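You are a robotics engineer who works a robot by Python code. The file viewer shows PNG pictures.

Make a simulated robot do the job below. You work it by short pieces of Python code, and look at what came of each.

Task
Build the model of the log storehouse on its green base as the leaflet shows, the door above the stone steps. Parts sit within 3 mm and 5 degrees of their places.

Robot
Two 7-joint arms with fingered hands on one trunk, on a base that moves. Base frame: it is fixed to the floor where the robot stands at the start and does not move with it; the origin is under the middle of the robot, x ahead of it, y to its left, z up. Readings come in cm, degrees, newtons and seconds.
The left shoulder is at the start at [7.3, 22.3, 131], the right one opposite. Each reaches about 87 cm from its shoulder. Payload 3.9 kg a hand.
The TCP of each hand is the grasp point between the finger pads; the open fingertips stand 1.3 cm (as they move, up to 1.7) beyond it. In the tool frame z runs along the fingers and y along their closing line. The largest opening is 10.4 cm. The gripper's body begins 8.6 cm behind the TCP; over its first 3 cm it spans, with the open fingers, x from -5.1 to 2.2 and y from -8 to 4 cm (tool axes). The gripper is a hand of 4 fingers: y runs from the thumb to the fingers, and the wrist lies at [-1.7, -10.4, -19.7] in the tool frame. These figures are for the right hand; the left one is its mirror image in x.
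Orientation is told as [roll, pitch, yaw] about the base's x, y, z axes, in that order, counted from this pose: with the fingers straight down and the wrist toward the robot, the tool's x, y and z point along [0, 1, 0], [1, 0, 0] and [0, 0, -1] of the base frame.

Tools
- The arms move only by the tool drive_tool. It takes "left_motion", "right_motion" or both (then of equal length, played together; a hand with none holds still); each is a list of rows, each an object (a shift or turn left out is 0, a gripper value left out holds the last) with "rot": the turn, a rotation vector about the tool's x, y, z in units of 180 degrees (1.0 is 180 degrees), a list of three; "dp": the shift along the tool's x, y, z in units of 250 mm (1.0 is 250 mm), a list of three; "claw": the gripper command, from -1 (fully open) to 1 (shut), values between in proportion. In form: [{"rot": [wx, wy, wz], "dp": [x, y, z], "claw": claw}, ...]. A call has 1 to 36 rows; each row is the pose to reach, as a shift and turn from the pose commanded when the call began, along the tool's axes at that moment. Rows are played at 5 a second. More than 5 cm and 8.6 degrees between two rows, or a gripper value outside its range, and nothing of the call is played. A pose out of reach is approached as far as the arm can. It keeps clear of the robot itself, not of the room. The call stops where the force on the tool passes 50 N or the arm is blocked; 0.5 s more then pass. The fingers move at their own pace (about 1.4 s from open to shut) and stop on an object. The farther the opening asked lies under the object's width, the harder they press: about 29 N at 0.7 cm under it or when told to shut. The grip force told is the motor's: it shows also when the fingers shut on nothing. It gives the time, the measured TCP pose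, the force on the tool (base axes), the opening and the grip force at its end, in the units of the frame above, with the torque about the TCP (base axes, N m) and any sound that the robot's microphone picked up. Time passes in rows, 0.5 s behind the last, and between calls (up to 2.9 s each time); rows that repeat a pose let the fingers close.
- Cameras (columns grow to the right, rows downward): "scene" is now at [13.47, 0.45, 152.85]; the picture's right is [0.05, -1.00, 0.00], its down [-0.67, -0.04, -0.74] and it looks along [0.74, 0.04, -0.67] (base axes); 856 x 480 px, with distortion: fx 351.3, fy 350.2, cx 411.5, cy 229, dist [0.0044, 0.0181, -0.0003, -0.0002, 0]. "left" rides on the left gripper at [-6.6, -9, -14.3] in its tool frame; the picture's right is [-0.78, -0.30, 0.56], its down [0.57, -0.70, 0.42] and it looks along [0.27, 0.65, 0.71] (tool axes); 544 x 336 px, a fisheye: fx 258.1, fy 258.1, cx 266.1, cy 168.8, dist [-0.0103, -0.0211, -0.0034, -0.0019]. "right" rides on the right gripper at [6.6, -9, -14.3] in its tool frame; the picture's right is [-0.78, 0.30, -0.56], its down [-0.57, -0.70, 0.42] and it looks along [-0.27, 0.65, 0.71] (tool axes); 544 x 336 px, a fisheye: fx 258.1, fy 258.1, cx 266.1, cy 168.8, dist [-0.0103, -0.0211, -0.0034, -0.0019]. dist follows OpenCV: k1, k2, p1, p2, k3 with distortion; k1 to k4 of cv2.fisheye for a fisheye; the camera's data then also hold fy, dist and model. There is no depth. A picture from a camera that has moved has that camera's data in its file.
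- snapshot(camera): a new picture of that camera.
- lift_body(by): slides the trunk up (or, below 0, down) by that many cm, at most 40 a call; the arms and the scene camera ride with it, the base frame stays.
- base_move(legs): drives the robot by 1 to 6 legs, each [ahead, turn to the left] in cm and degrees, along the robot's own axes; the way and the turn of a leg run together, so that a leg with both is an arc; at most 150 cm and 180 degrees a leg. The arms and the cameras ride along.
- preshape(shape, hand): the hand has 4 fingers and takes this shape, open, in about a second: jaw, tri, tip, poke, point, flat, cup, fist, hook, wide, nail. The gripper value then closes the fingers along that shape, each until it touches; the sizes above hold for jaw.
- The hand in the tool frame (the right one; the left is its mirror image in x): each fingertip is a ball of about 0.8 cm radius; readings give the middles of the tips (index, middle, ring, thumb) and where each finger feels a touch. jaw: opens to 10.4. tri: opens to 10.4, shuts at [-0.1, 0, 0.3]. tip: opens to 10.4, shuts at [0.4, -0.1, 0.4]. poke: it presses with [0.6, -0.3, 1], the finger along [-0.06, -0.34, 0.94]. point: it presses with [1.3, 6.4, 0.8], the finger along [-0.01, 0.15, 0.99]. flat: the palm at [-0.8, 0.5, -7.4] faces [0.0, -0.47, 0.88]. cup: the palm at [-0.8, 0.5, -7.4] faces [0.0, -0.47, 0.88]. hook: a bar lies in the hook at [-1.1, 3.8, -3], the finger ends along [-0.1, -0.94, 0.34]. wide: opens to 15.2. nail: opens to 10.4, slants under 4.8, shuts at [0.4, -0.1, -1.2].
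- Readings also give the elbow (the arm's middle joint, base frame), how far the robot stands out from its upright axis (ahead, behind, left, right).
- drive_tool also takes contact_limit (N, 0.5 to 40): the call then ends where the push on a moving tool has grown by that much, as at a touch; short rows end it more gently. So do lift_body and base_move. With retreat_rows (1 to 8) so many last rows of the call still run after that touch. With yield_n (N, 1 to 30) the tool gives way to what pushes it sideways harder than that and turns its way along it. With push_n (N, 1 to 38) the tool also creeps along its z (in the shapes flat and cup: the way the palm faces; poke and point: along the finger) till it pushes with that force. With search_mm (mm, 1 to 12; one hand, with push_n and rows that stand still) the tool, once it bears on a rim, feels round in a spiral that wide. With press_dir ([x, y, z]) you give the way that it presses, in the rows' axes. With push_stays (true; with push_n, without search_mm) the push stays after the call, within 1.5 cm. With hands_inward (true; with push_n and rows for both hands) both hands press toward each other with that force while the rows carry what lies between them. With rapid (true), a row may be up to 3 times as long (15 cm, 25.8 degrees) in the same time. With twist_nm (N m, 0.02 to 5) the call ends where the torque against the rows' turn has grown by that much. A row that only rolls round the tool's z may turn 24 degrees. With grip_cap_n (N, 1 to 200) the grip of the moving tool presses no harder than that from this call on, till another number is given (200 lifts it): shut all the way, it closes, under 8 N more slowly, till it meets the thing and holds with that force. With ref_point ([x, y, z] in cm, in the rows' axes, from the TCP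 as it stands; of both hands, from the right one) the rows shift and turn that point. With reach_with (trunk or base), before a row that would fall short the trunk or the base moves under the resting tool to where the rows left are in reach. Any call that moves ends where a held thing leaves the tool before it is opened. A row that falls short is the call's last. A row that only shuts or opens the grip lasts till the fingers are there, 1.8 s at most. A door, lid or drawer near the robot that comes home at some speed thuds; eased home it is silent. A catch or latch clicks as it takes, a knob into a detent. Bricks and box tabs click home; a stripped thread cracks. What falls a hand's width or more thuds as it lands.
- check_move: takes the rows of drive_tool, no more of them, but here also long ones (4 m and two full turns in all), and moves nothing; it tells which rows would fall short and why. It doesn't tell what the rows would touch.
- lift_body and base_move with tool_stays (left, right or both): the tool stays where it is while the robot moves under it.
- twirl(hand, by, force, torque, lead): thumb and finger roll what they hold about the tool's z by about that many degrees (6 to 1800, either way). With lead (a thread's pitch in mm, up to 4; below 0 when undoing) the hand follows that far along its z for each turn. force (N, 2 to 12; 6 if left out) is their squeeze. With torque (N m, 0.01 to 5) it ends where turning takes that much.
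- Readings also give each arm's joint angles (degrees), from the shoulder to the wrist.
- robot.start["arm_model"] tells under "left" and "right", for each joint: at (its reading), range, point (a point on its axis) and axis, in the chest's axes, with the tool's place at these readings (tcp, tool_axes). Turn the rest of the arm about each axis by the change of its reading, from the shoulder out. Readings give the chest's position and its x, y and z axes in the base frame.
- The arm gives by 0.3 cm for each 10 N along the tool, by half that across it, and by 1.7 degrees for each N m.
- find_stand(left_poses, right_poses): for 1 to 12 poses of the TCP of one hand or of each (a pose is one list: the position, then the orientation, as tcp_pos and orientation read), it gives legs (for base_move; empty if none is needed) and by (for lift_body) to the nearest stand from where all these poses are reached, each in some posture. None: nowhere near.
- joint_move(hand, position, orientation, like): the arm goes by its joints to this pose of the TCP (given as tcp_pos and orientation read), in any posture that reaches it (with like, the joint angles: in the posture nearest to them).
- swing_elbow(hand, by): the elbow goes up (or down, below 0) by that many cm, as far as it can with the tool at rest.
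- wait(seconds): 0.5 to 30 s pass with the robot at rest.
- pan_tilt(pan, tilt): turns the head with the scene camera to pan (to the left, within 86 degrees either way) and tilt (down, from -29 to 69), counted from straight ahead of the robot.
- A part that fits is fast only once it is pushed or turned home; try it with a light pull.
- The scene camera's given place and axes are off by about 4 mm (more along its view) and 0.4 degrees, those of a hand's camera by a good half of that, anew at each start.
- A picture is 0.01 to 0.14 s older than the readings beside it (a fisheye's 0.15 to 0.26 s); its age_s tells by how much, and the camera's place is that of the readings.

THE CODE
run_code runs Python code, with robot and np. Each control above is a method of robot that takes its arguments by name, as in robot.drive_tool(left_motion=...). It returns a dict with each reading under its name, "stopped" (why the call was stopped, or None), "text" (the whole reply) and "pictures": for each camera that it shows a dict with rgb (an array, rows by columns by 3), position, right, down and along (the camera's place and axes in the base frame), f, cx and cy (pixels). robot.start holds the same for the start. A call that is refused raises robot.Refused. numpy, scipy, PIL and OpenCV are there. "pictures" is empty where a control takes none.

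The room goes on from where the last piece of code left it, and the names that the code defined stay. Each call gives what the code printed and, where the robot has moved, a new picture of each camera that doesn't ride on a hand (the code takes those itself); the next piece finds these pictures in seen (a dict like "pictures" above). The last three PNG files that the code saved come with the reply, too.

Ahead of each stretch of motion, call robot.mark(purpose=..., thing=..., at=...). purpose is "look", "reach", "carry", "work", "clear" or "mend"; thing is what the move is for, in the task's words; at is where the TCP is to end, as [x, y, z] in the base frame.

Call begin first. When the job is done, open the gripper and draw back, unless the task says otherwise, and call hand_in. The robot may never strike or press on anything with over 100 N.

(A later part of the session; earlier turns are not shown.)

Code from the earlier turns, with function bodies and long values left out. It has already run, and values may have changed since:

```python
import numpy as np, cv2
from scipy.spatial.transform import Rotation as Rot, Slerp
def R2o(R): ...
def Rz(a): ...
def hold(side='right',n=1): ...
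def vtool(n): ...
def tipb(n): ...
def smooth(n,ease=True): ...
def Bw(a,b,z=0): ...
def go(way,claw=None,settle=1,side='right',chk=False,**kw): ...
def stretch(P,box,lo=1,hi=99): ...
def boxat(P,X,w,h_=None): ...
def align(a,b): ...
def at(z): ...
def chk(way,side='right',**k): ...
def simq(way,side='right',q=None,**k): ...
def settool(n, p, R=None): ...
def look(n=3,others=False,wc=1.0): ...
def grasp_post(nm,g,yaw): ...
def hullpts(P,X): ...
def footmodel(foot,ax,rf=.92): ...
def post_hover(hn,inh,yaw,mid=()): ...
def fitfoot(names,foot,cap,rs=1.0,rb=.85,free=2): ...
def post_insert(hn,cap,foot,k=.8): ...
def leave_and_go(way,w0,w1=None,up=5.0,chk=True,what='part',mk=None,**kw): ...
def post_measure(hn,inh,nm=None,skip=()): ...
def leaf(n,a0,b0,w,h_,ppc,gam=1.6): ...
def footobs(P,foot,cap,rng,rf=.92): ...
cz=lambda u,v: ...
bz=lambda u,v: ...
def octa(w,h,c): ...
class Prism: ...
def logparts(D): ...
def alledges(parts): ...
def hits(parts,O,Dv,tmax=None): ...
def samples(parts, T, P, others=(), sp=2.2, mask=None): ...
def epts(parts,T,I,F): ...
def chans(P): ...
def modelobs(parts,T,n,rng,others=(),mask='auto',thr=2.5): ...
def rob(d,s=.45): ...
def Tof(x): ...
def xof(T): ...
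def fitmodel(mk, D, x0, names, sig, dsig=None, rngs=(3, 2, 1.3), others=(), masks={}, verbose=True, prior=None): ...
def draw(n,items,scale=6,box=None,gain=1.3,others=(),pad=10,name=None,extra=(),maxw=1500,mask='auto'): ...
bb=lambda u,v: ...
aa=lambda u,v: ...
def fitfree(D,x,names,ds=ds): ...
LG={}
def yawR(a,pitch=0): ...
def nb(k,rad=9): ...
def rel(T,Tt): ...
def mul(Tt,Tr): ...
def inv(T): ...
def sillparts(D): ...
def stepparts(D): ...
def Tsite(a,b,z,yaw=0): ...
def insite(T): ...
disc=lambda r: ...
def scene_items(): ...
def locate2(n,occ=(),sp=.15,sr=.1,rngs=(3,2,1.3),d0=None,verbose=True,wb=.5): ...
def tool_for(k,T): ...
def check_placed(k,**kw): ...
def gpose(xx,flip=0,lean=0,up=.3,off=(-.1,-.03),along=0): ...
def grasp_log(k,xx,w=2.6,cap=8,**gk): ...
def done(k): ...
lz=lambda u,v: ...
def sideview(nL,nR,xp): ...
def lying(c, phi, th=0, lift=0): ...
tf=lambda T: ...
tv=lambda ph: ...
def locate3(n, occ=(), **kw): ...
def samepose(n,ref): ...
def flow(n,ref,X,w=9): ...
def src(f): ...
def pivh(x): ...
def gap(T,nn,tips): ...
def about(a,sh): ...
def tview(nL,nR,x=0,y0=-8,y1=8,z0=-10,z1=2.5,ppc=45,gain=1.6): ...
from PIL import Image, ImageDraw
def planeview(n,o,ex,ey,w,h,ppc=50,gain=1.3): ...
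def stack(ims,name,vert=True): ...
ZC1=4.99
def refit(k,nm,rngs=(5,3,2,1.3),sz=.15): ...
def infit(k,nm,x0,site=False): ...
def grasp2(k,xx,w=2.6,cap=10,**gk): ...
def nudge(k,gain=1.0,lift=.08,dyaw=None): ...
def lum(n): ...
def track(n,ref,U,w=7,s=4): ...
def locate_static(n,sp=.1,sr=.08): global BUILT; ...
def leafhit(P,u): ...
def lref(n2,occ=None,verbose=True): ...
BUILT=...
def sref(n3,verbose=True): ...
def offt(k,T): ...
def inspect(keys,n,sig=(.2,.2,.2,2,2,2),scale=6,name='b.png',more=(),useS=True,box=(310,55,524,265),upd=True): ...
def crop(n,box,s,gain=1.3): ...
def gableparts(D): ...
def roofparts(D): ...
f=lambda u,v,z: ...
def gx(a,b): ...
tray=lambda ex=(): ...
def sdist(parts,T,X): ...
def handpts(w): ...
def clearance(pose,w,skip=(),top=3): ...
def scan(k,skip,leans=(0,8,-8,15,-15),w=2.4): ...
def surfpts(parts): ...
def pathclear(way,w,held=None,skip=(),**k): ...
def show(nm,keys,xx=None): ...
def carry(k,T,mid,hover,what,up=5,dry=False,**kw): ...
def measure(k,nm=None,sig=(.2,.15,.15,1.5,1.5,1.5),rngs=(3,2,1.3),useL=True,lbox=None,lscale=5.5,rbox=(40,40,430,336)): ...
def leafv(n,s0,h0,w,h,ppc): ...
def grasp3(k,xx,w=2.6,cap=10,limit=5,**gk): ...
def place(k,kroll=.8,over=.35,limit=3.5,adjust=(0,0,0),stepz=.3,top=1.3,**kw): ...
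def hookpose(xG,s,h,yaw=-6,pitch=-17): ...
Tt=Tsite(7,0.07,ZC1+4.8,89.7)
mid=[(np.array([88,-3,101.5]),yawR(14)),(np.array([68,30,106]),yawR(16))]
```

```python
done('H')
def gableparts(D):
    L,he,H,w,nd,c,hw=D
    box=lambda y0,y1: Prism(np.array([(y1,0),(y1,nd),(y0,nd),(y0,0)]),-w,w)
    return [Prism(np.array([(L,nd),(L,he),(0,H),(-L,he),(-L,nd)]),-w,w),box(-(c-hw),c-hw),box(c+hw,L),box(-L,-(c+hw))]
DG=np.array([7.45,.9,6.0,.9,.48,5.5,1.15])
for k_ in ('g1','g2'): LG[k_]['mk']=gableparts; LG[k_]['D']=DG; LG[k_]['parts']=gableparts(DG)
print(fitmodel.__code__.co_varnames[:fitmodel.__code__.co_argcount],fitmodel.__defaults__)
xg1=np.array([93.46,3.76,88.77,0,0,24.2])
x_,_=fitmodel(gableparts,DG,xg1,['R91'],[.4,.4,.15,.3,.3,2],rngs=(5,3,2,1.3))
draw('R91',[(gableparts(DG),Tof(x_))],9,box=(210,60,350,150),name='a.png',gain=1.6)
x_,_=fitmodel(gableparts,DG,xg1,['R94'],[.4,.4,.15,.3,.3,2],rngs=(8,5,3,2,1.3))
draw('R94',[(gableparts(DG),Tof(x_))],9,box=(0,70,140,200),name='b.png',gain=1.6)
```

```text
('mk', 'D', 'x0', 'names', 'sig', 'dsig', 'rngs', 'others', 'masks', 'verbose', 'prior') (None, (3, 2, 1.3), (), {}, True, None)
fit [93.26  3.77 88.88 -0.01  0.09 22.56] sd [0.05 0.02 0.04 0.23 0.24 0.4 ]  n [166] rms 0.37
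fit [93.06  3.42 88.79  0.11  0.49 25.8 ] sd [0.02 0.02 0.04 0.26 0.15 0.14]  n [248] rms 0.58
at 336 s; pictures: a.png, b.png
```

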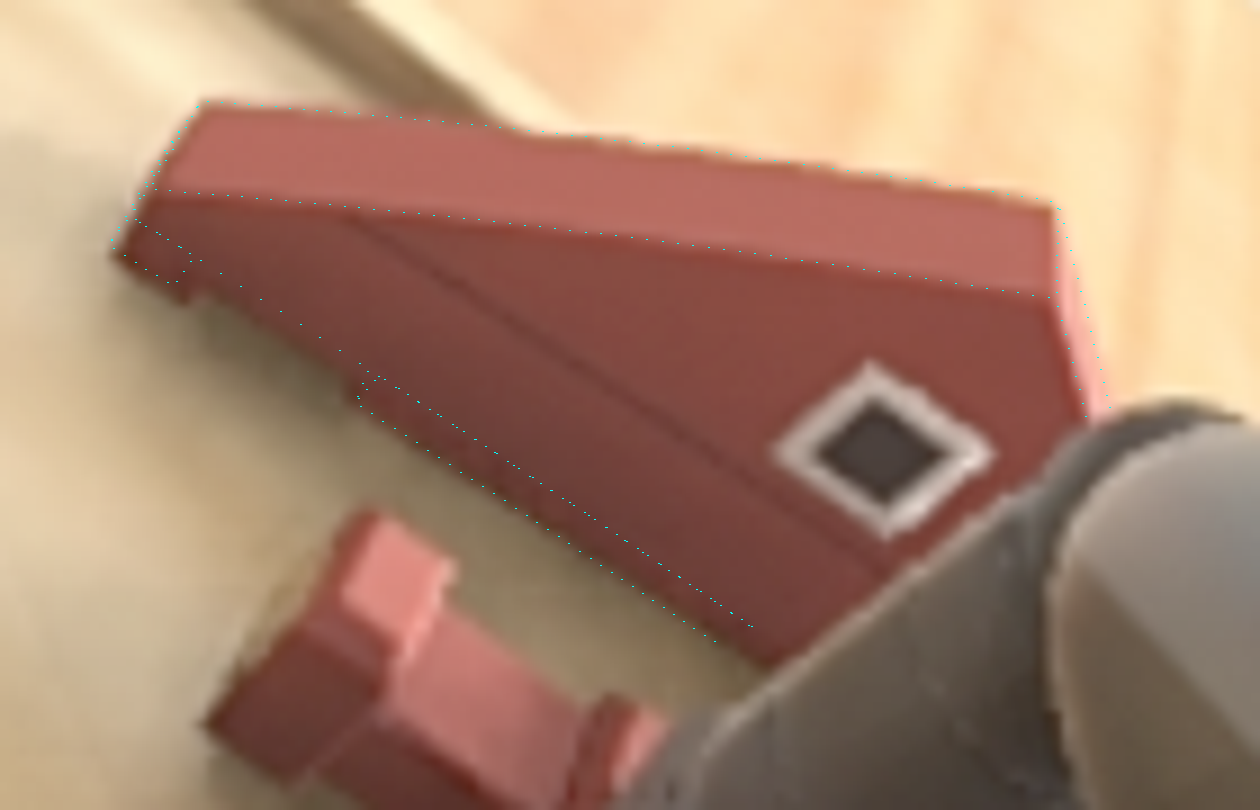

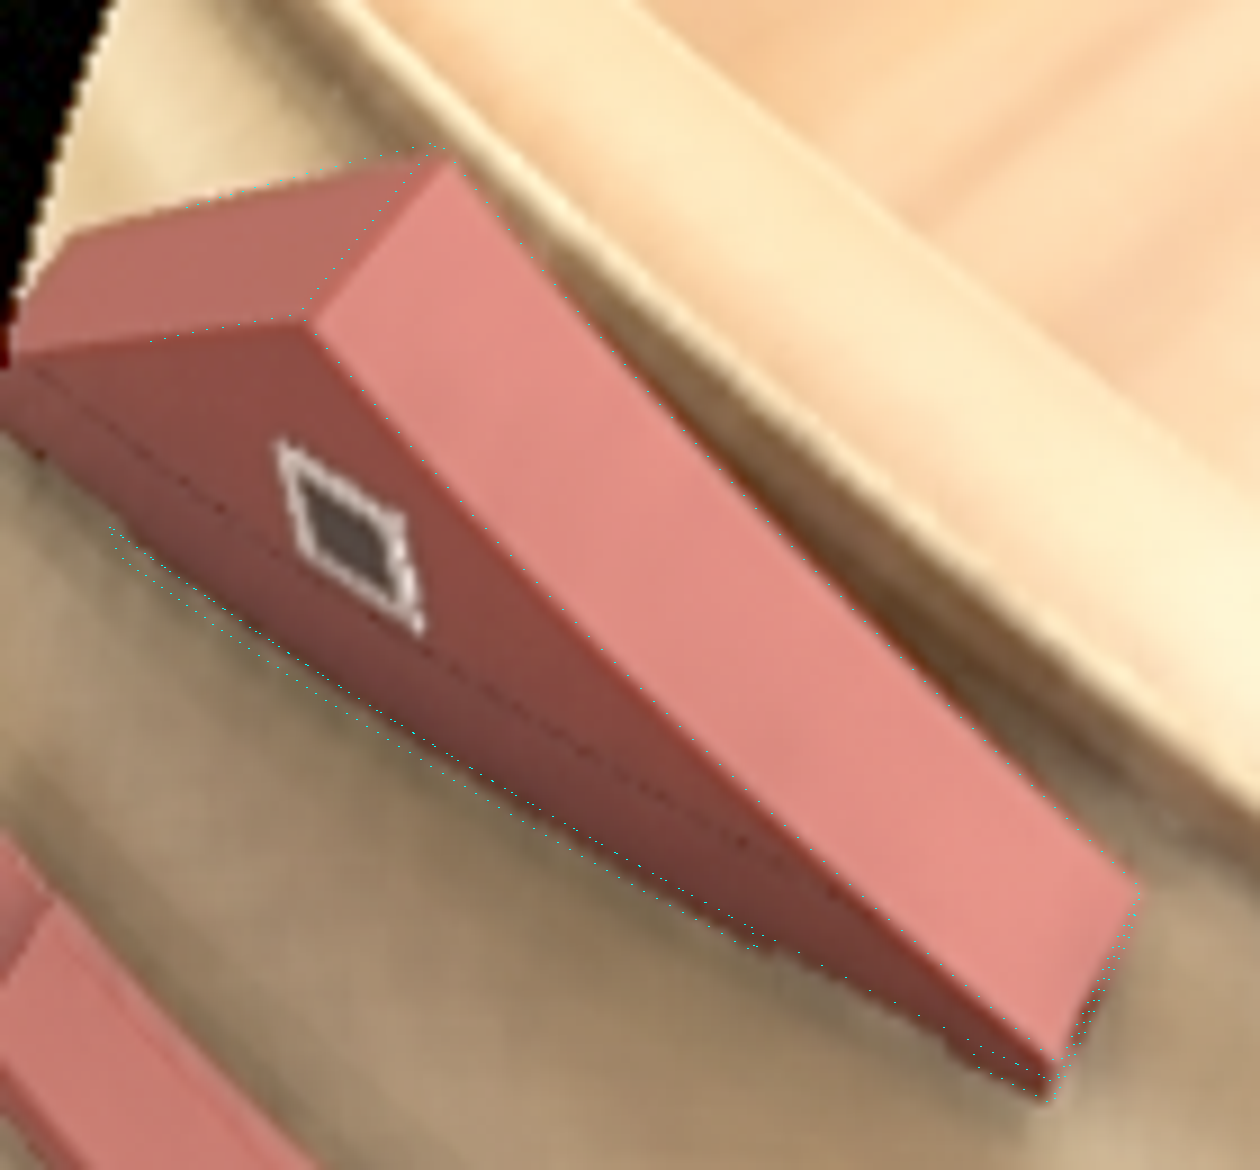

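```python
import dis,io
p0=LG['g1']['parts'][0]; print({k:(v.shape if hasattr(v,'shape') else v) for k,v in vars(p0).items()}); print([m for m in dir(Prism) if not m.startswith('__')])
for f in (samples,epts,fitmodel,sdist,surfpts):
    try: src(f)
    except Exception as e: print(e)
s=io.StringIO(); dis.dis(samples,file=s); t_=s.getvalue().split('\n'); print(len(t_))
```

```text
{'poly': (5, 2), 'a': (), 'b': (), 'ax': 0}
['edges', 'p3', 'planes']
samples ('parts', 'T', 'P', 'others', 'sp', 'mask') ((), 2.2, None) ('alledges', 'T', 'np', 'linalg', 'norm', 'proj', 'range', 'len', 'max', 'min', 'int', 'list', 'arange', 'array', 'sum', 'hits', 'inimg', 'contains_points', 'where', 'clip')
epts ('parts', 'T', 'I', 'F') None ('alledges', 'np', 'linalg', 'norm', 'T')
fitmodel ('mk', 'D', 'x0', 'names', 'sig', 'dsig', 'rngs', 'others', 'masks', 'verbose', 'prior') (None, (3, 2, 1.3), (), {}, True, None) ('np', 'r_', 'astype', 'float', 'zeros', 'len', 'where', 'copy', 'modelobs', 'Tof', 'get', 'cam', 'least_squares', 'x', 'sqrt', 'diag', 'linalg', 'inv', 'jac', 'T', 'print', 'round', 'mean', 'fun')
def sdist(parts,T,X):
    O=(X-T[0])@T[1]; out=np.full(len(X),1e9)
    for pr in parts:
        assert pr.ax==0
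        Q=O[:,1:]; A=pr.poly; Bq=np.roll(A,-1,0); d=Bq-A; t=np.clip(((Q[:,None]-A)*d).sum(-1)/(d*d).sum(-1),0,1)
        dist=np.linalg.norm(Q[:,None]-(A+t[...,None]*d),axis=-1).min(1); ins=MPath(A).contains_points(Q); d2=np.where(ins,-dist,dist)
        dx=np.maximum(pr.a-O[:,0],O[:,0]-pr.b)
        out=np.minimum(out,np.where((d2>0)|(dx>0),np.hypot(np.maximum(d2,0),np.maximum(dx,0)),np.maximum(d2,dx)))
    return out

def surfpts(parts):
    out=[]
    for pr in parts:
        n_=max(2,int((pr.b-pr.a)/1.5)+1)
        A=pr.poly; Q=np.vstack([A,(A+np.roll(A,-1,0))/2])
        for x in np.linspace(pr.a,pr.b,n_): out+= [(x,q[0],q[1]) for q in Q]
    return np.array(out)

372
at 336 s; pictures: none, as the robot has not moved
```

```python
e=p0.edges(); print(type(e),len(e),e[0] if len(e)<40 else None)
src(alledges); ae=alledges(LG['g1']['parts']); print(type(ae),len(ae)); print([np.shape(a) for a in ae] if isinstance(ae,tuple) else ae[0])
s=io.StringIO(); dis.dis(alledges,file=s); print(s.getvalue()[:3500])
```

```text
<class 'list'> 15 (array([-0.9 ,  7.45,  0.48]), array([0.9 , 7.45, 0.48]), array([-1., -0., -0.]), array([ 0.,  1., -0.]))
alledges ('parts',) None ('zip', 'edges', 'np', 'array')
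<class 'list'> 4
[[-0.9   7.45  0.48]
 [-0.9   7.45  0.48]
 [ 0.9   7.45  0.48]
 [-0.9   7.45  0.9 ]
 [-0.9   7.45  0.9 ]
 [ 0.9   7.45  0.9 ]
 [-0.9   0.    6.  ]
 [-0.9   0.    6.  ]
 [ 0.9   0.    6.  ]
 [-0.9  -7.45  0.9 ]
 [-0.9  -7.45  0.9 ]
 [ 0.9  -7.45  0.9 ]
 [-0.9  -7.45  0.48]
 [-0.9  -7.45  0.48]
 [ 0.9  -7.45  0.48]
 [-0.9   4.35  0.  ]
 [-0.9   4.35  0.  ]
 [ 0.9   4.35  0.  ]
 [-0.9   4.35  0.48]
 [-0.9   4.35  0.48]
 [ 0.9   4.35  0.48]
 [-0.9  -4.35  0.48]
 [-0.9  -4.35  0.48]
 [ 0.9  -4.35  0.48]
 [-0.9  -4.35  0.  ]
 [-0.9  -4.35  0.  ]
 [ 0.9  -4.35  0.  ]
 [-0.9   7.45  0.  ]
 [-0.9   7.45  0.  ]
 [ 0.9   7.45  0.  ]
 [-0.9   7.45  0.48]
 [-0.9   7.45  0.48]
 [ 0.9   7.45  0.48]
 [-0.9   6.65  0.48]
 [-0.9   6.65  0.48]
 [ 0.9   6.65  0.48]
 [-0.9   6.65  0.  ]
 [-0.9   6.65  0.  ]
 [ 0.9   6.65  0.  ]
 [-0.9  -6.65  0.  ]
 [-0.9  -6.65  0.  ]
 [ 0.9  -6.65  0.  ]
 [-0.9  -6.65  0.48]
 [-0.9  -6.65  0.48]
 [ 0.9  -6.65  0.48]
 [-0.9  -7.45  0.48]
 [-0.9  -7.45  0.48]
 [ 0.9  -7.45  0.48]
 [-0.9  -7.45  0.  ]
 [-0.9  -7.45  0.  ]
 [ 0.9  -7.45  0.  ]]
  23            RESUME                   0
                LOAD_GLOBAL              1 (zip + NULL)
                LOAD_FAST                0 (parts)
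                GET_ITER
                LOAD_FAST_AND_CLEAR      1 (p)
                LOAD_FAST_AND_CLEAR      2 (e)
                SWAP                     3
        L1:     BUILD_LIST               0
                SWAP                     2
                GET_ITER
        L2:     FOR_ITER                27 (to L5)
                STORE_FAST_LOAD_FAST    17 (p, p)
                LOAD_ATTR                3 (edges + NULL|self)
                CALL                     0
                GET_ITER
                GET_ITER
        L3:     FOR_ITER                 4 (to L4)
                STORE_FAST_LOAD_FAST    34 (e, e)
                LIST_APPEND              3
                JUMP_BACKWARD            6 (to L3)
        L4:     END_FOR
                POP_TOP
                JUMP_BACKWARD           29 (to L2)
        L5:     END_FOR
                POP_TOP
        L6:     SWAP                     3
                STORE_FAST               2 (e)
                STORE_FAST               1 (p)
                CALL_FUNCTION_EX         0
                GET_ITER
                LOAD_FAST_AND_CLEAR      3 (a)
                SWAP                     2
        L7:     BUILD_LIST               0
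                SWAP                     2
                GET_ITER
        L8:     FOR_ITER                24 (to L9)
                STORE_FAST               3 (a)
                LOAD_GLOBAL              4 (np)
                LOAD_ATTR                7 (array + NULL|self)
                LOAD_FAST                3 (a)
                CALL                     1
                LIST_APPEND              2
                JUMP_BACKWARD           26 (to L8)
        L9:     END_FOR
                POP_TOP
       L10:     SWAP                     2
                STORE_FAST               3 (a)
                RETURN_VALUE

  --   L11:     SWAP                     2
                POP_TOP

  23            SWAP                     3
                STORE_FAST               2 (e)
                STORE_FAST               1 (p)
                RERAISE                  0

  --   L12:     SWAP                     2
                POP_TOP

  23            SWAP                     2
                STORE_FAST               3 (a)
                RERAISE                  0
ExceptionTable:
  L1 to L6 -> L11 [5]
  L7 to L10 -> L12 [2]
at 336 s; pictures: none, as the robot has not moved
```

```python
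class PrismE(Prism):
    def __init__(s,poly,a,b,E): Prism.__init__(s,poly,a,b); s.E=E
    def edges(s): return s.E
def outline_edges(poly,a,b):
    E=[]; n_=len(poly); d=np.roll(poly,-1,0)-poly; N=np.c_[d[:,1],-d[:,0]]; N/=np.linalg.norm(N,axis=1)[:,None]
    for i in range(n_):
        j=(i+1)%n_; ni=np.r_[0,N[i]]; nprev=np.r_[0,N[i-1]]
        E.append((np.r_[a,poly[i]],np.r_[b,poly[i]],nprev,ni))
        E.append((np.r_[a,poly[i]],np.r_[a,poly[j]],ni,np.array([-1.,0,0])))
        E.append((np.r_[b,poly[i]],np.r_[b,poly[j]],ni,np.array([1.,0,0])))
    return E
print(e[0],e[1],e[2])
def gableparts(D):
    L,he,H,w,nd,c,hw=D
    O=np.array([(L,0),(L,he),(0,H),(-L,he),(-L,0),(-c-hw,0),(-c-hw,nd),(-c+hw,nd),(-c+hw,0),(c-hw,0),(c-hw,nd),(c+hw,nd),(c+hw,0)])
    box=lambda y0,y1: PrismE(np.array([(y1,0),(y1,nd),(y0,nd),(y0,0)]),-w,w,[])
    return [PrismE(np.array([(L,nd),(L,he),(0,H),(-L,he),(-L,nd)]),-w,w,outline_edges(O,-w,w)),box(-(c-hw),c-hw),box(c+hw,L),box(-L,-(c+hw))]
res=[]
for nm_ in ('R90','R91','R94'):
    x_,D_=fitmodel(gableparts,DG,xg1,[nm_],[.4,.4,.15,.3,.3,2],rngs=(8,5,3,2,1.3),others=[(LG['F']['parts'],Tof(np.array([89.6,-2.6,89.75,0,0,107.7])))])
    res.append(x_)
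draw('R91',[(gableparts(DG),Tof(res[1]))],9,box=(210,60,350,150),name='a.png',gain=1.6)
draw('R94',[(gableparts(DG),Tof(res[2]))],9,box=(0,70,140,200),name='b.png',gain=1.6)
```

```text
(array([-0.9 ,  7.45,  0.48]), array([0.9 , 7.45, 0.48]), array([-1., -0., -0.]), array([ 0.,  1., -0.])) (array([-0.9 ,  7.45,  0.48]), array([-0.9 ,  7.45,  0.9 ]), array([ 0.,  1., -0.]), array([-1., -0., -0.])) (array([0.9 , 7.45, 0.48]), array([0.9 , 7.45, 0.9 ]), array([ 0.,  1., -0.]), array([1., 0., 0.]))
fit [93.48  3.66 88.83  0.13 -0.08 23.07] sd [0.07 0.03 0.06 0.25 0.24 0.39]  n [127] rms 0.38
fit [93.28  3.77 88.87 -0.02  0.1  22.54] sd [0.06 0.02 0.04 0.23 0.24 0.4 ]  n [143] rms 0.39
fit [93.22  3.5  88.63  0.09 -0.37 24.91] sd [0.02 0.02 0.04 0.25 0.13 0.14]  n [202] rms 0.46
at 336 s; pictures: a.png, b.png
```

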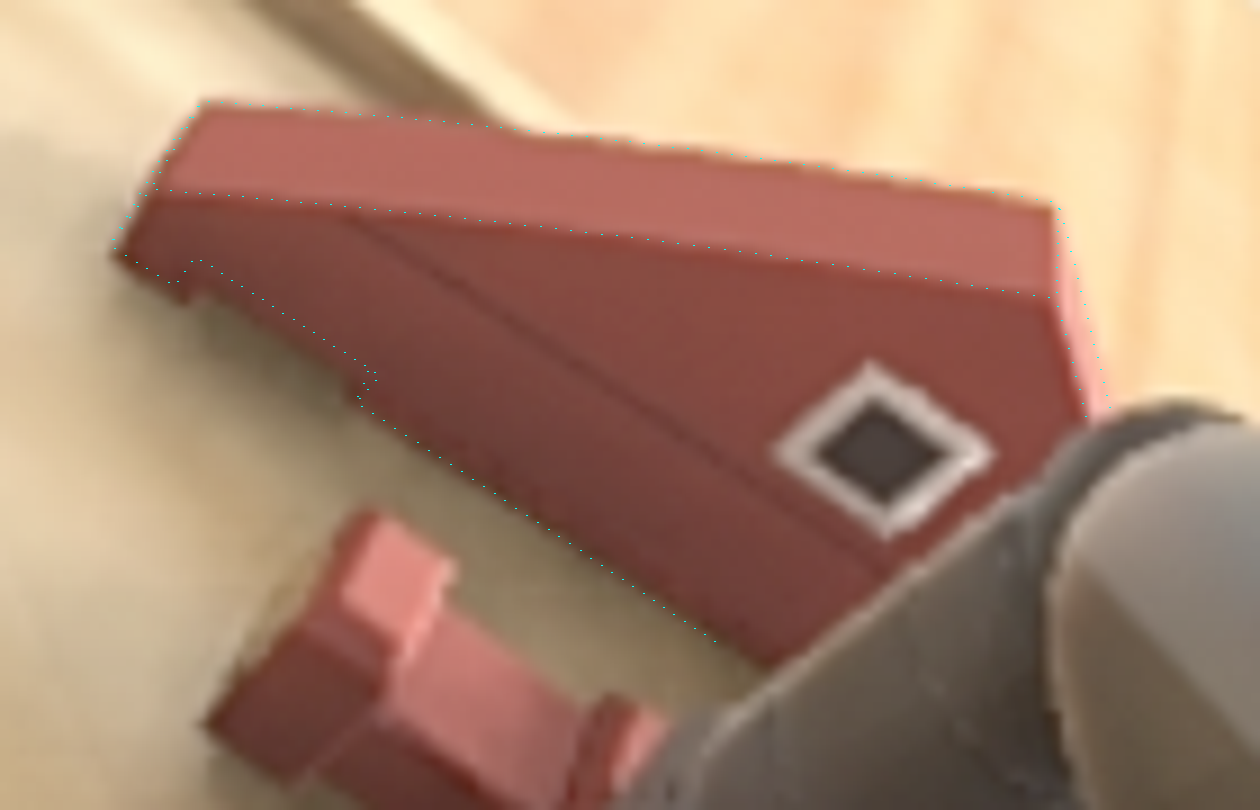

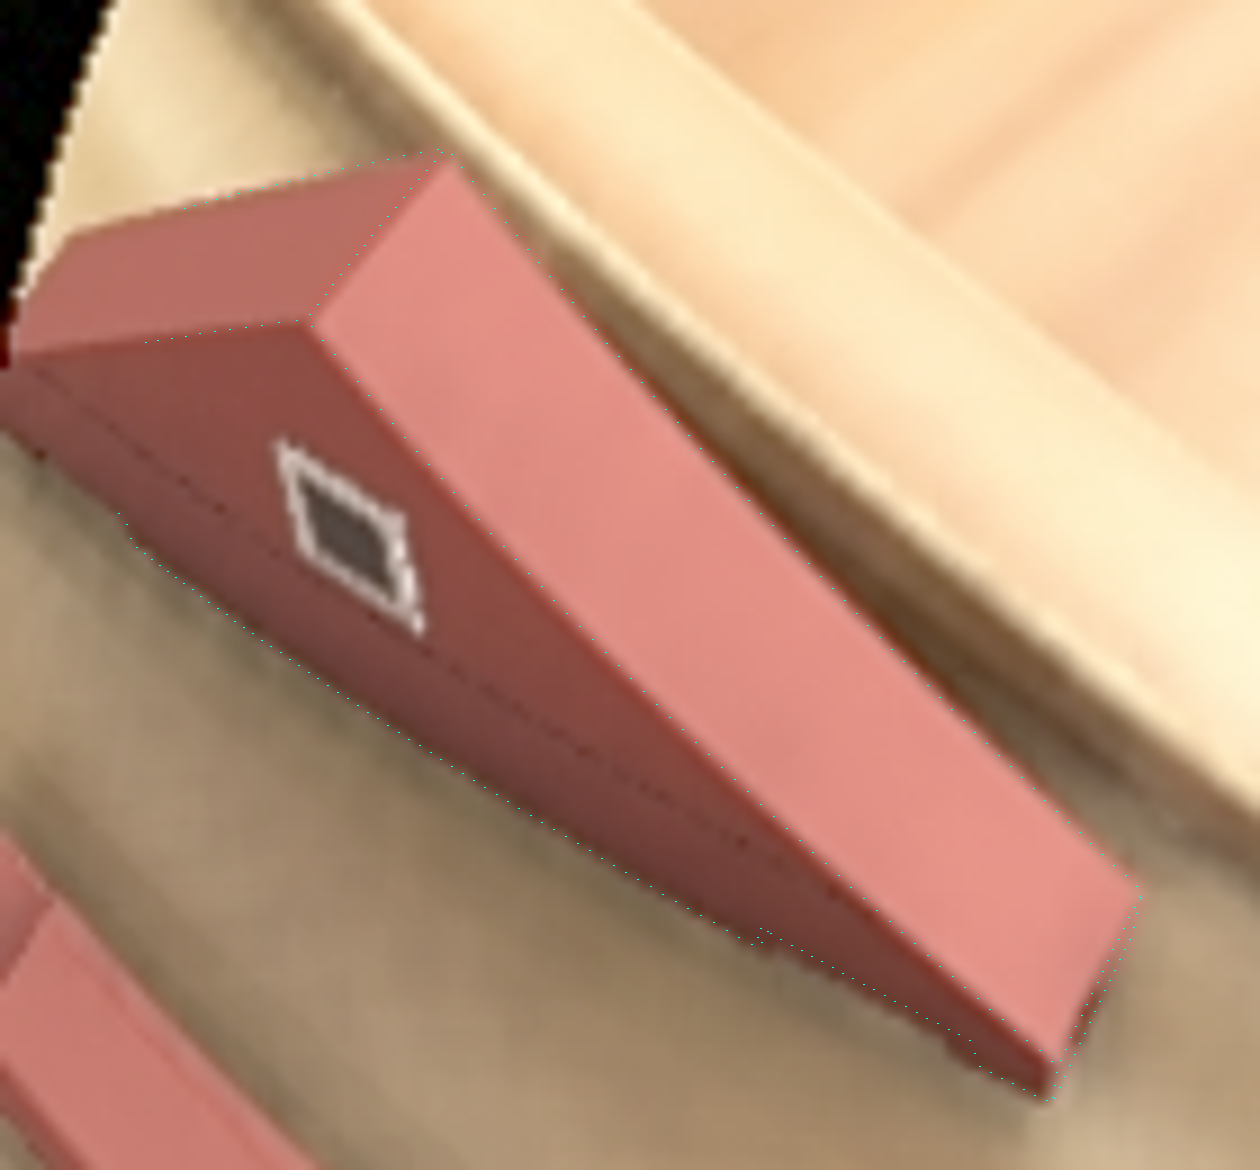

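```python
DG0=np.array([7.45,.9,6.0,.89,.32,5.5,1.1]); out=[]
for nm_,x0 in (('R90',xg1),('R91',xg1),('R94',xg1),('R95',xg1),('R101',LG['g1']['x']),('R102',LG['g1']['x']),('R86',xg1)):
    try:
        x_,D_=fitmodel(gableparts,DG0,x0,[nm_],[.4,.4,.25,.3,.3,2],dsig=[0.001,.2,.15,.001,.2,.001,.1],rngs=(6,4,3,2,1.3,1.3),others=[(LG['F']['parts'],Tof(np.array([89.6,-2.6,89.75,0,0,107.7]) if x0 is xg1 else LG['F']['x']))])
        out.append((x_,D_)); print(nm_,D_.round(2))
    except Exception as ex: print(nm_,ex); out.append(None)
draw('R91',[(gableparts(out[1][1]),Tof(out[1][0]))],9,box=(210,60,350,150),name='a.png',gain=1.6)
draw('R102',[(gableparts(out[5][1]),Tof(out[5][0]))],8,box=(20,20,180,150),name='b.png',gain=1.6)
```

```text
fit [93.44  3.65 88.91 -0.    0.02 23.99] sd [0.09 0.03 0.1  0.27 0.28 0.47] [7.45  1.019 5.938 0.89  0.239 5.5   1.059] n [138] rms 0.34
R90 [7.45 1.02 5.94 0.89 0.24 5.5  1.06]
fit [93.36  3.78 88.81 -0.1   0.09 23.98] sd [0.08 0.03 0.07 0.26 0.27 0.45] [7.45  1.086 6.013 0.89  0.279 5.5   0.986] n [158] rms 0.33
R91 [7.45 1.09 6.01 0.89 0.28 5.5  0.99]
fit [93.21  3.49 88.66  0.07 -0.02 24.5 ] sd [0.03 0.03 0.09 0.25 0.24 0.17] [7.45  1.079 5.879 0.89  0.29  5.5   1.04 ] n [207] rms 0.33
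R94 [7.45 1.08 5.88 0.89 0.29 5.5  1.04]
fit [93.34  3.54 88.86  0.15 -0.12 24.55] sd [0.03 0.03 0.08 0.27 0.26 0.19] [7.45  1.09  5.89  0.891 0.287 5.5   1.107] n [210] rms 0.33
R95 [7.45 1.09 5.89 0.89 0.29 5.5  1.11]
fit [91.64  3.16 88.93 -0.1  -0.21 23.1 ] sd [0.03 0.03 0.05 0.18 0.24 0.2 ] [7.45  1.081 5.94  0.89  0.271 5.5   1.05 ] n [239] rms 0.32
R101 [7.45 1.08 5.94 0.89 0.27 5.5  1.05]
fit [91.57  3.16 88.88 -0.12 -0.21 23.15] sd [0.03 0.03 0.05 0.21 0.24 0.19] [7.45  1.085 5.955 0.89  0.265 5.5   0.98 ] n [232] rms 0.33
R102 [7.45 1.09 5.95 0.89 0.27 5.5  0.98]
fit [93.43  3.59 89.01 -0.08 -0.11 24.09] sd [0.07 0.13 0.16 0.29 0.28 0.46] [7.45  1.09  5.977 0.89  0.283 5.5   1.048] n [76] rms 0.37
R86 [7.45 1.09 5.98 0.89 0.28 5.5  1.05]
at 336 s; pictures: a.png, b.png
```

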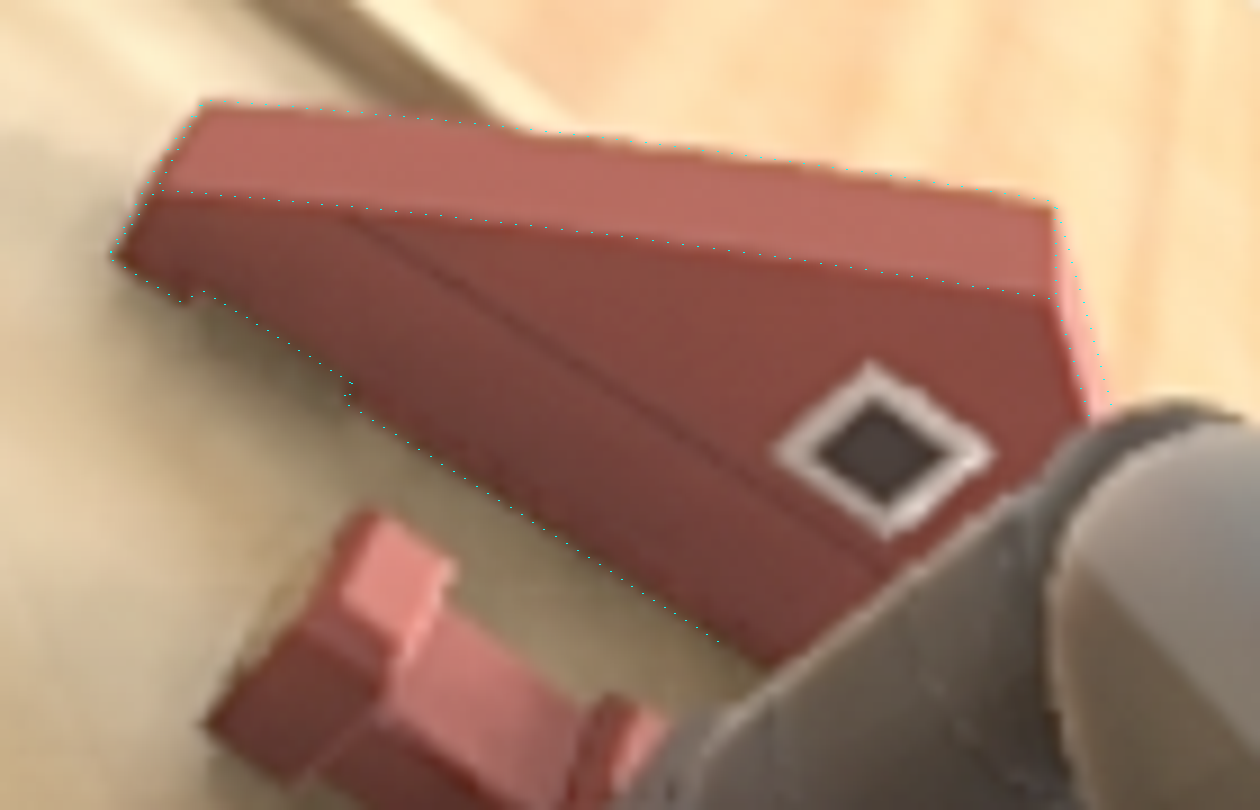

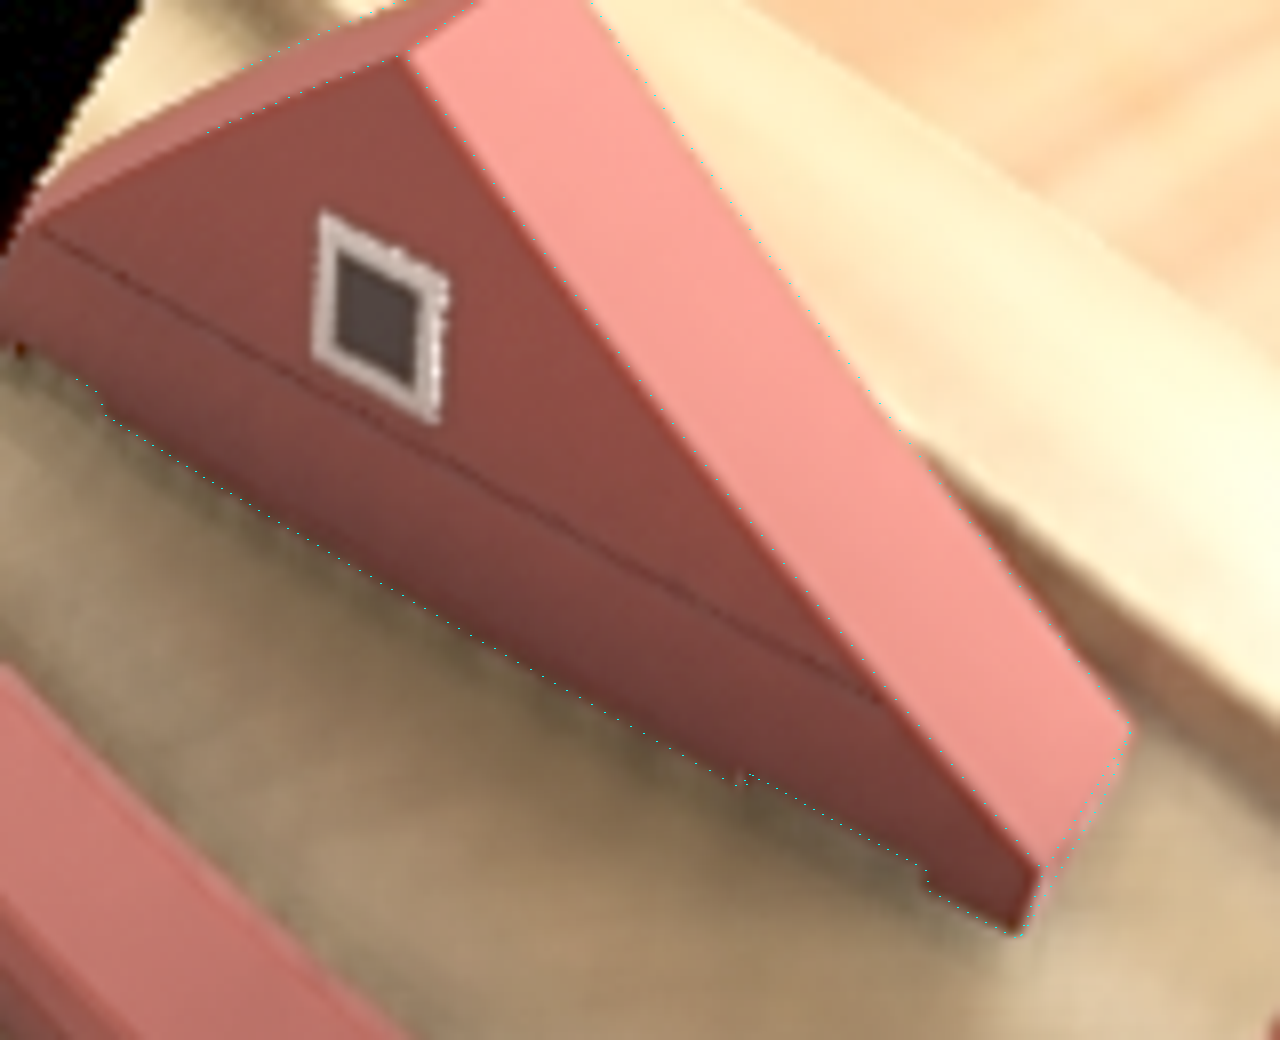

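```python
DG=np.array([7.45,1.08,5.95,.89,.28,5.5,1.06])
for k_ in ('g1','g2'): LG[k_]['mk']=gableparts; LG[k_]['D']=DG; LG[k_]['parts']=gableparts(DG)
for k_ in ('F','g1','g2'):
    print(k_,LG[k_]['x'].round(2))
    for nm_ in ('R100','R101','R102'):
        try: x_=refit(k_,nm_,rngs=(6,4,3,2,1.3),sz=.1)
        except Exception as ex: print(ex)
sref('S104',verbose=False)
for k_ in ('F','g1','g2','roof','K'):
    G=LG[k_]; xb,_=fitmodel(G.get('mk',logparts),G['D'],G['x'],['S98'],[1,1,.01,.01,.01,3],rngs=(3,2,1.3),others=nb(k_,14),verbose=False); print('scene',k_,xb.round(2),(xb-G['x'])[[0,1,5]].round(2))
```

```text
F [ 87.59  -2.99  89.89   0.     0.   106.59]
fit [ 87.61  -3.14  89.67   0.62  -0.26 105.92] sd [0.01 0.01 0.04 0.22 0.25 0.07]  n [312] rms 0.39
fit [ 87.64  -3.03  89.7    1.01   0.08 105.85] sd [0.01 0.01 0.03 0.2  0.21 0.1 ]  n [373] rms 0.4
fit [ 87.54  -3.04  89.73   0.77   0.03 105.91] sd [0.01 0.01 0.03 0.2  0.23 0.07]  n [366] rms 0.4
g1 [91.61  3.32 88.77 -0.04 -0.11 23.06]
fit [91.61  3.15 88.83 -0.13 -0.25 23.09] sd [0.02 0.02 0.03 0.32 0.16 0.22]  n [213] rms 0.32
fit [91.64  3.16 88.92 -0.11 -0.24 23.1 ] sd [0.01 0.02 0.02 0.2  0.15 0.19]  n [239] rms 0.33
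fit [91.56  3.15 88.88 -0.13 -0.17 23.14] sd [0.01 0.02 0.02 0.26 0.15 0.2 ]  n [231] rms 0.33
g2 [ 86.12 -10.6   88.68  -0.15  -0.16  13.12]
fit [ 85.86 -10.79  88.76  -0.03  -0.19  12.7 ] sd [0.03 0.05 0.1  0.49 0.3  0.22]  n [72] rms 0.37
fit [ 85.85 -10.78  88.99   0.25   0.29  12.69] sd [0.01 0.01 0.02 0.12 0.07 0.06]  n [289] rms 0.39
fit [ 85.8  -10.8   89.08  -0.21  -0.01  12.77] sd [0.01 0.01 0.03 0.16 0.11 0.06]  n [206] rms 0.41
scene F [ 87.46  -3.06  89.89   0.    -0.   105.36] [-0.13 -0.07 -1.22]
scene g1 [91.6   3.29 88.77 -0.04 -0.11 23.25] [-0.01 -0.03  0.18]
scene g2 [ 85.93 -10.7   88.68  -0.15  -0.16  12.71] [-0.19 -0.1  -0.41]
scene roof [ 69.09 -10.93  88.77   0.    -0.    97.52] [ 0.09 -0.32  0.29]
scene K [ 71.97 -23.69  89.89   0.     0.    12.02] [0.   0.1  0.56]
at 336 s; pictures: none, as the robot has not moved
```

```python
LG['F']['x']=np.array([87.58,-3.06,89.76,0,0,105.9]); LG['g1']['x']=np.array([91.6,3.16,88.75,0,0,23.1]); LG['g2']['x']=np.array([85.84,-10.78,88.75,0,0,12.7])
LG['roof']['x']=np.array([69.05,-10.75,88.75,0,0,97.4]); LG['K']['x']=np.array([71.97,-23.72,89.76,0,0,11.8])
import matplotlib; matplotlib.use('Agg'); import matplotlib.pyplot as plt
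def layout(extra=(),name='a.png',lim=(55,102,-36,16)):
    from scipy.spatial import ConvexHull
    fig,ax=plt.subplots(figsize=(11,10))
    for k_ in ('F','g1','g2','roof','K'):
        if k_ in BUILT: continue
        T=Tof(LG[k_]['x']); Q=T[0]+surfpts(LG[k_]['parts'])@T[1].T; h=ConvexHull(Q[:,:2]); v=Q[np.r_[h.vertices,h.vertices[0]]]
        ax.plot(-v[:,1],v[:,0]); ax.text(-T[0][1],T[0][0],k_)
    for (p,R),w in extra:
        for nm_,c,r_ in handpts(w):
            q=p+R@c
            if q[2]<96: ax.add_patch(plt.Circle((-q[1],q[0]),r_,fill=False,color=plt.cm.jet((q[2]-89)/7),lw=.6))
    ax.set_aspect('equal'); ax.set_xlim(-lim[3],-lim[2]); ax.set_ylim(lim[0],lim[1]); ax.grid(); fig.tight_layout(); fig.savefig(name,dpi=100); plt.close(fig)
layout([(gpose(LG['F']['x'],flip=180,up=.03,off=(-.1,.15),along=1),2.4)])
scan('F',(),leans=(0,6,-6,12,-12)); scan('K',(),leans=(0,8,-8,15,-15))
```

```text
Traceback (most recent call last):
  File "code194", line 4, in <module>
    import matplotlib; matplotlib.use('Agg'); import matplotlib.pyplot as plt
    ^^^^^^^^^^^^^^^^^
ModuleNotFoundError: No module named 'matplotlib'
at 336 s; pictures: none, as the robot has not moved
```

```python
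def layout(extra=(),name='a.png',lim=(55,102,-36,16),s=24):
    from scipy.spatial import ConvexHull
    I=Image.new('RGB',(int((lim[3]-lim[2])*s),int((lim[1]-lim[0])*s)),'white'); D_=ImageDraw.Draw(I); f=lambda q:((lim[3]-q[1])*s,(lim[1]-q[0])*s)
    for k_ in ('F','g1','g2','roof','K'):
        if k_ in BUILT: continue
        T=Tof(LG[k_]['x']); Q=T[0]+surfpts(LG[k_]['parts'])@T[1].T; h=ConvexHull(Q[:,:2]); v=Q[np.r_[h.vertices,h.vertices[0]]]
        D_.line([f(q) for q in v],fill='black',width=2); D_.text(f(T[0]),k_,fill='black')
    for (p,R),w in extra:
        for nm_,c,r_ in handpts(w):
            q=p+R@c
            if q[2]<96:
                u,v=f(q); g=int(np.clip((q[2]-89.5)/6,0,1)*255); D_.ellipse([u-r_*s,v-r_*s,u+r_*s,v+r_*s],outline=(255-g,0,g))
    I.save(name)
layout([(gpose(LG['F']['x'],flip=180,up=.03,off=(-.1,.15),along=1),2.4)])
scan('F',(),leans=(0,6,-6,12,-12)); scan('K',(),leans=(0,8,-8,15,-15))
```

```text
F yaw -164 lean 0 -1.7 -1.8 -1.8 -1.8 -1.8 -1.7 -1.7 -1.5 -1.1 -0.7 -0.2  0.4  0.1 -0.1 -0.0  0.1  0.2
F yaw -164 lean 6 -1.8 -1.8 -1.7 -1.8 -1.8 -1.8 -1.8 -1.6 -1.3 -0.9 -0.3  0.7  0.7  0.5  0.5  0.5  0.5
F yaw -164 lean -6 -1.8 -1.8 -1.8 -1.7 -1.7 -1.5 -1.4 -1.2 -0.9 -0.5 -0.0 -0.1 -0.5 -0.8 -0.6 -0.5 -0.3
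F yaw -164 lean 12 -1.7 -1.8 -1.8 -1.8 -1.8 -1.7 -1.7 -1.6 -1.5 -1.1 -0.4  0.5  1.2  1.1  1.0  0.9  0.9
F yaw -164 lean -12 -1.5 -1.4 -1.5 -1.5 -1.3 -1.2 -1.2 -1.0 -0.7 -0.3 -0.3 -0.7 -0.9 -1.3 -1.2 -0.9 -0.7
F yaw 15 lean 0 -1.4 -1.6 -1.5 -1.4 -1.2 -1.1 -0.9 -0.8 -0.6 -0.4 -0.5 -0.6 -0.8 -0.9 -0.8 -0.8 -0.9
F yaw 15 lean 6 -1.0 -1.2 -1.1 -1.0 -0.9 -0.8 -0.7 -0.6 -0.5 -0.7 -0.8 -1.0 -1.1 -1.2 -1.2 -1.2 -1.3
F yaw 15 lean -6 -1.8 -1.8 -1.8 -1.6 -1.4 -1.2 -1.1 -0.9 -0.7 -0.1 -0.1 -0.2 -0.4 -0.5 -0.4 -0.5 -0.4
F yaw 15 lean 12 -0.6 -0.7 -0.7 -0.7 -0.7 -0.6 -0.5 -0.5 -0.9 -1.0 -1.1 -1.3 -1.4 -1.5 -1.6 -1.5 -1.6
F yaw 15 lean -12 -1.7 -1.8 -1.8 -1.8 -1.6 -1.4 -1.2 -1.0 -0.7 -0.1  0.3  0.2  0.1  0.0  0.1 -0.0  0.0
K yaw 101 lean 0 -0.7 -1.0 -1.2 -1.3 -1.2 -1.4 -1.4 -1.3 -1.1 -1.2 -1.3 -1.2 -1.3 -1.3 -1.2 -1.1 -0.6
K yaw 101 lean 8 -1.0 -1.2 -1.3 -1.2 -1.4 -1.4 -1.3 -1.3 -1.3 -1.4 -1.2 -1.3 -1.2 -1.3 -1.2 -1.3 -0.9
K yaw 101 lean -8 -0.3 -0.6 -0.8 -1.0 -1.2 -1.1 -1.3 -1.3 -1.3 -1.3 -1.3 -1.2 -1.3 -1.2 -1.1 -0.8 -0.4
K yaw 101 lean 15 -1.3 -1.3 -1.4 -1.4 -1.3 -1.2 -1.2 -1.3 -1.4 -1.3 -1.4 -1.3 -1.2 -1.3 -1.3 -1.3 -1.2
K yaw 101 lean -15 -0.1 -0.3 -0.5 -0.7 -0.8 -1.0 -0.9 -1.2 -1.1 -1.2 -1.1 -1.1 -1.0 -0.9 -0.8 -0.5 -0.1
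K yaw -78 lean 0  0.2 -0.1 -0.3 -0.6 -0.9 -1.1 -1.3 -1.1 -1.4 -1.3 -1.1 -1.0 -0.9 -0.8 -0.7 -0.5 -0.2
K yaw -78 lean 8  0.6  0.3  0.1 -0.1 -0.3 -0.5 -0.7 -0.8 -0.8 -0.8 -0.7 -0.7 -0.6 -0.5 -0.4 -0.3 -0.0
K yaw -78 lean -8 -0.1 -0.5 -0.8 -1.0 -1.4 -1.4 -1.5 -1.2 -1.5 -1.5 -1.4 -1.3 -1.2 -1.0 -0.8 -0.6 -0.4
K yaw -78 lean 15  0.8  0.6  0.4  0.3  0.2  0.1 -0.1 -0.2 -0.2 -0.2 -0.3 -0.3 -0.3 -0.3 -0.2 -0.2  0.2
K yaw -78 lean -15 -0.5 -0.7 -1.2 -1.3 -1.4 -1.4 -1.5 -1.7 -1.5 -1.5 -1.4 -1.3 -1.2 -1.3 -1.1 -0.8 -0.5
at 336 s; pictures: a.png
```

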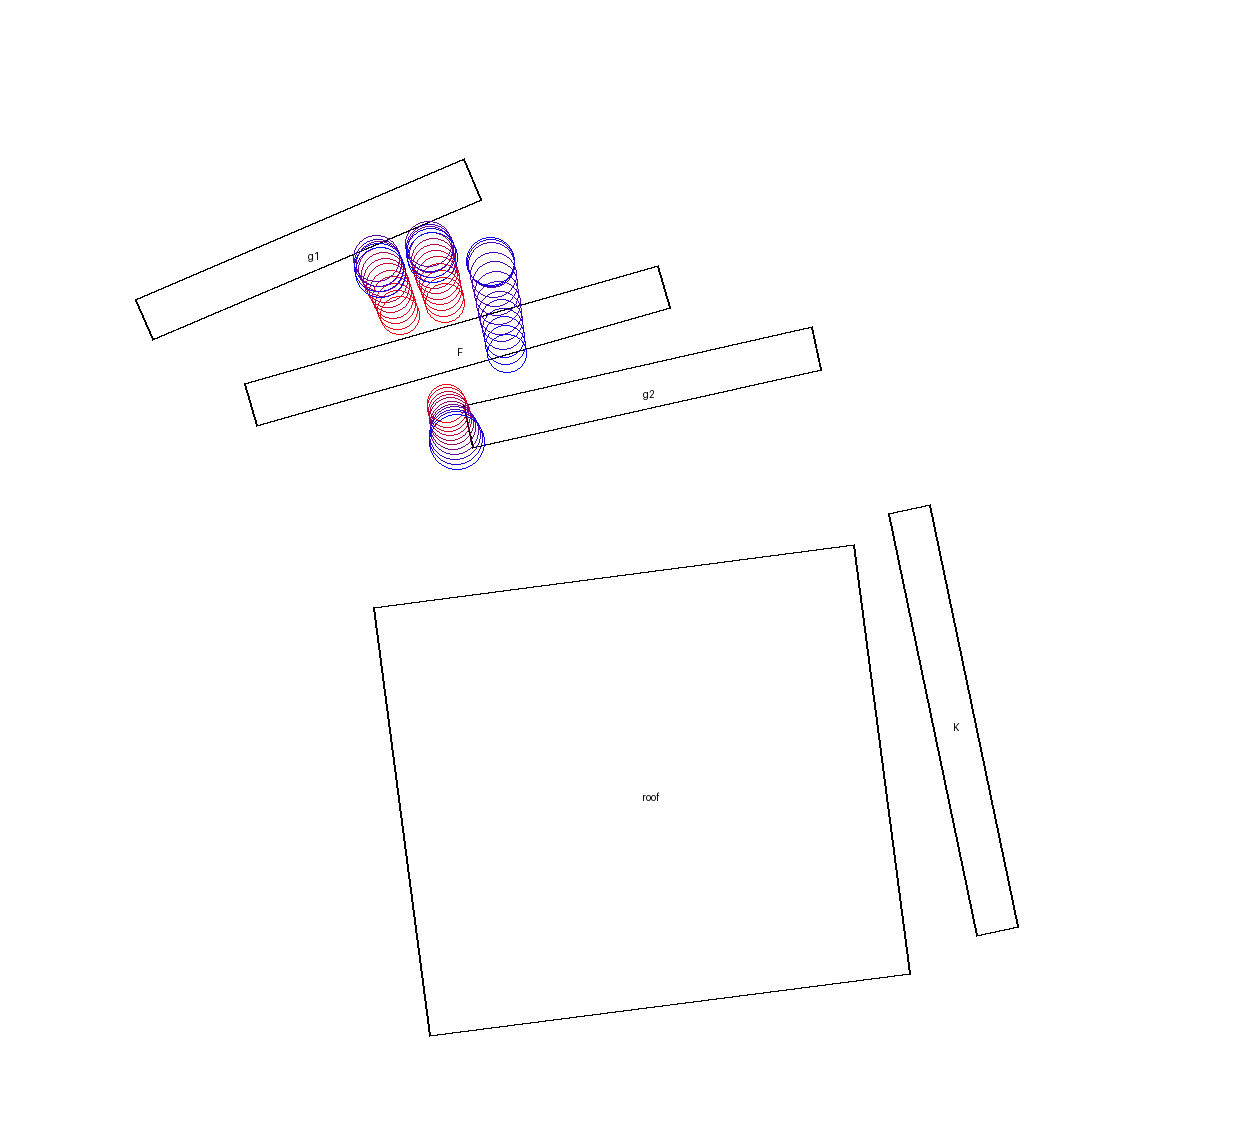

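```python
def gpose2(xx,flip=180,along=0,lean=0,tilt=0,up=.03,off=(-.1,.15),dyaw=0):
    t,Rg=gpose(xx,flip=flip,up=up,off=off,along=along); o=np.array([off[0],off[1],.35]); c=t+Rg@o
    R2=Rz(dyaw)@Rg@Rot.from_euler('y',tilt,degrees=True).as_matrix()@Rot.from_euler('x',lean,degrees=True).as_matrix()
    return c-R2@o,R2
xF=LG['F']['x']
for w_ in (2.3,):
  for tilt in (-20,-12,0,12,20):
    for lean in (0,-4,-8):
        row=[clearance(gpose2(xF,180,al,lean,tilt,up=.15),w_,skip=('F',))[0] for al in (0,.5,1,1.25,1.5,2,2.5,3)]
        print(w_,'tilt',tilt,'lean',lean,' '.join('%5.2f%s'%(v[0],v[1][1]) for v in row))
p_,R_=gpose2(xF,180,1.5,-4,-12); print(R2o(R_).round(1),(R_@[0,0,-1]).round(2))
```

```text
2.3 tilt -20 lean 0 -0.432 -0.421 -0.481 -0.511 -0.541 -0.611 -0.671 -0.731
2.3 tilt -20 lean -4 -0.572 -0.422 -0.241 -0.281 -0.311 -0.371 -0.431 -0.491
2.3 tilt -20 lean -8 -0.662 -0.492 -0.122 -0.021 -0.051 -0.111 -0.171 -0.241
2.3 tilt -12 lean 0 -0.432 -0.392 -0.431 -0.461 -0.491 -0.551 -0.621 -0.681
2.3 tilt -12 lean -4 -0.572 -0.412 -0.191 -0.221 -0.251 -0.311 -0.371 -0.441
2.3 tilt -12 lean -8 -0.652 -0.492 -0.092  0.041  0.011 -0.051 -0.111 -0.181
2.3 tilt 0 lean 0 -0.452 -0.382 -0.301 -0.371 -0.401 -0.471 -0.531 -0.591
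2.3 tilt 0 lean -4 -0.582 -0.402 -0.052 -0.061 -0.131 -0.221 -0.281 -0.341
2.3 tilt 0 lean -8 -0.652 -0.492 -0.102  0.132  0.191  0.061 -0.011 -0.071
2.3 tilt 12 lean 0 -0.492 -0.382 -0.042 -0.021 -0.131 -0.331 -0.441 -0.501
2.3 tilt 12 lean -4 -0.592 -0.392 -0.082  0.132  0.191  0.021 -0.151 -0.241
2.3 tilt 12 lean -8 -0.652 -0.502 -0.132  0.102  0.342  0.361  0.201  0.051
2.3 tilt 20 lean 0 -0.522 -0.382 -0.052  0.131  0.051 -0.111 -0.311 -0.441
2.3 tilt 20 lean -4 -0.602 -0.412 -0.112  0.092  0.322  0.201  0.051 -0.121
2.3 tilt 20 lean -8 -0.652 -0.502 -0.152  0.082  0.312  0.511  0.371  0.231
[-12.   -3.9  16.7] [-0.12  0.18  0.98]
at 336 s; pictures: none, as the robot has not moved
```

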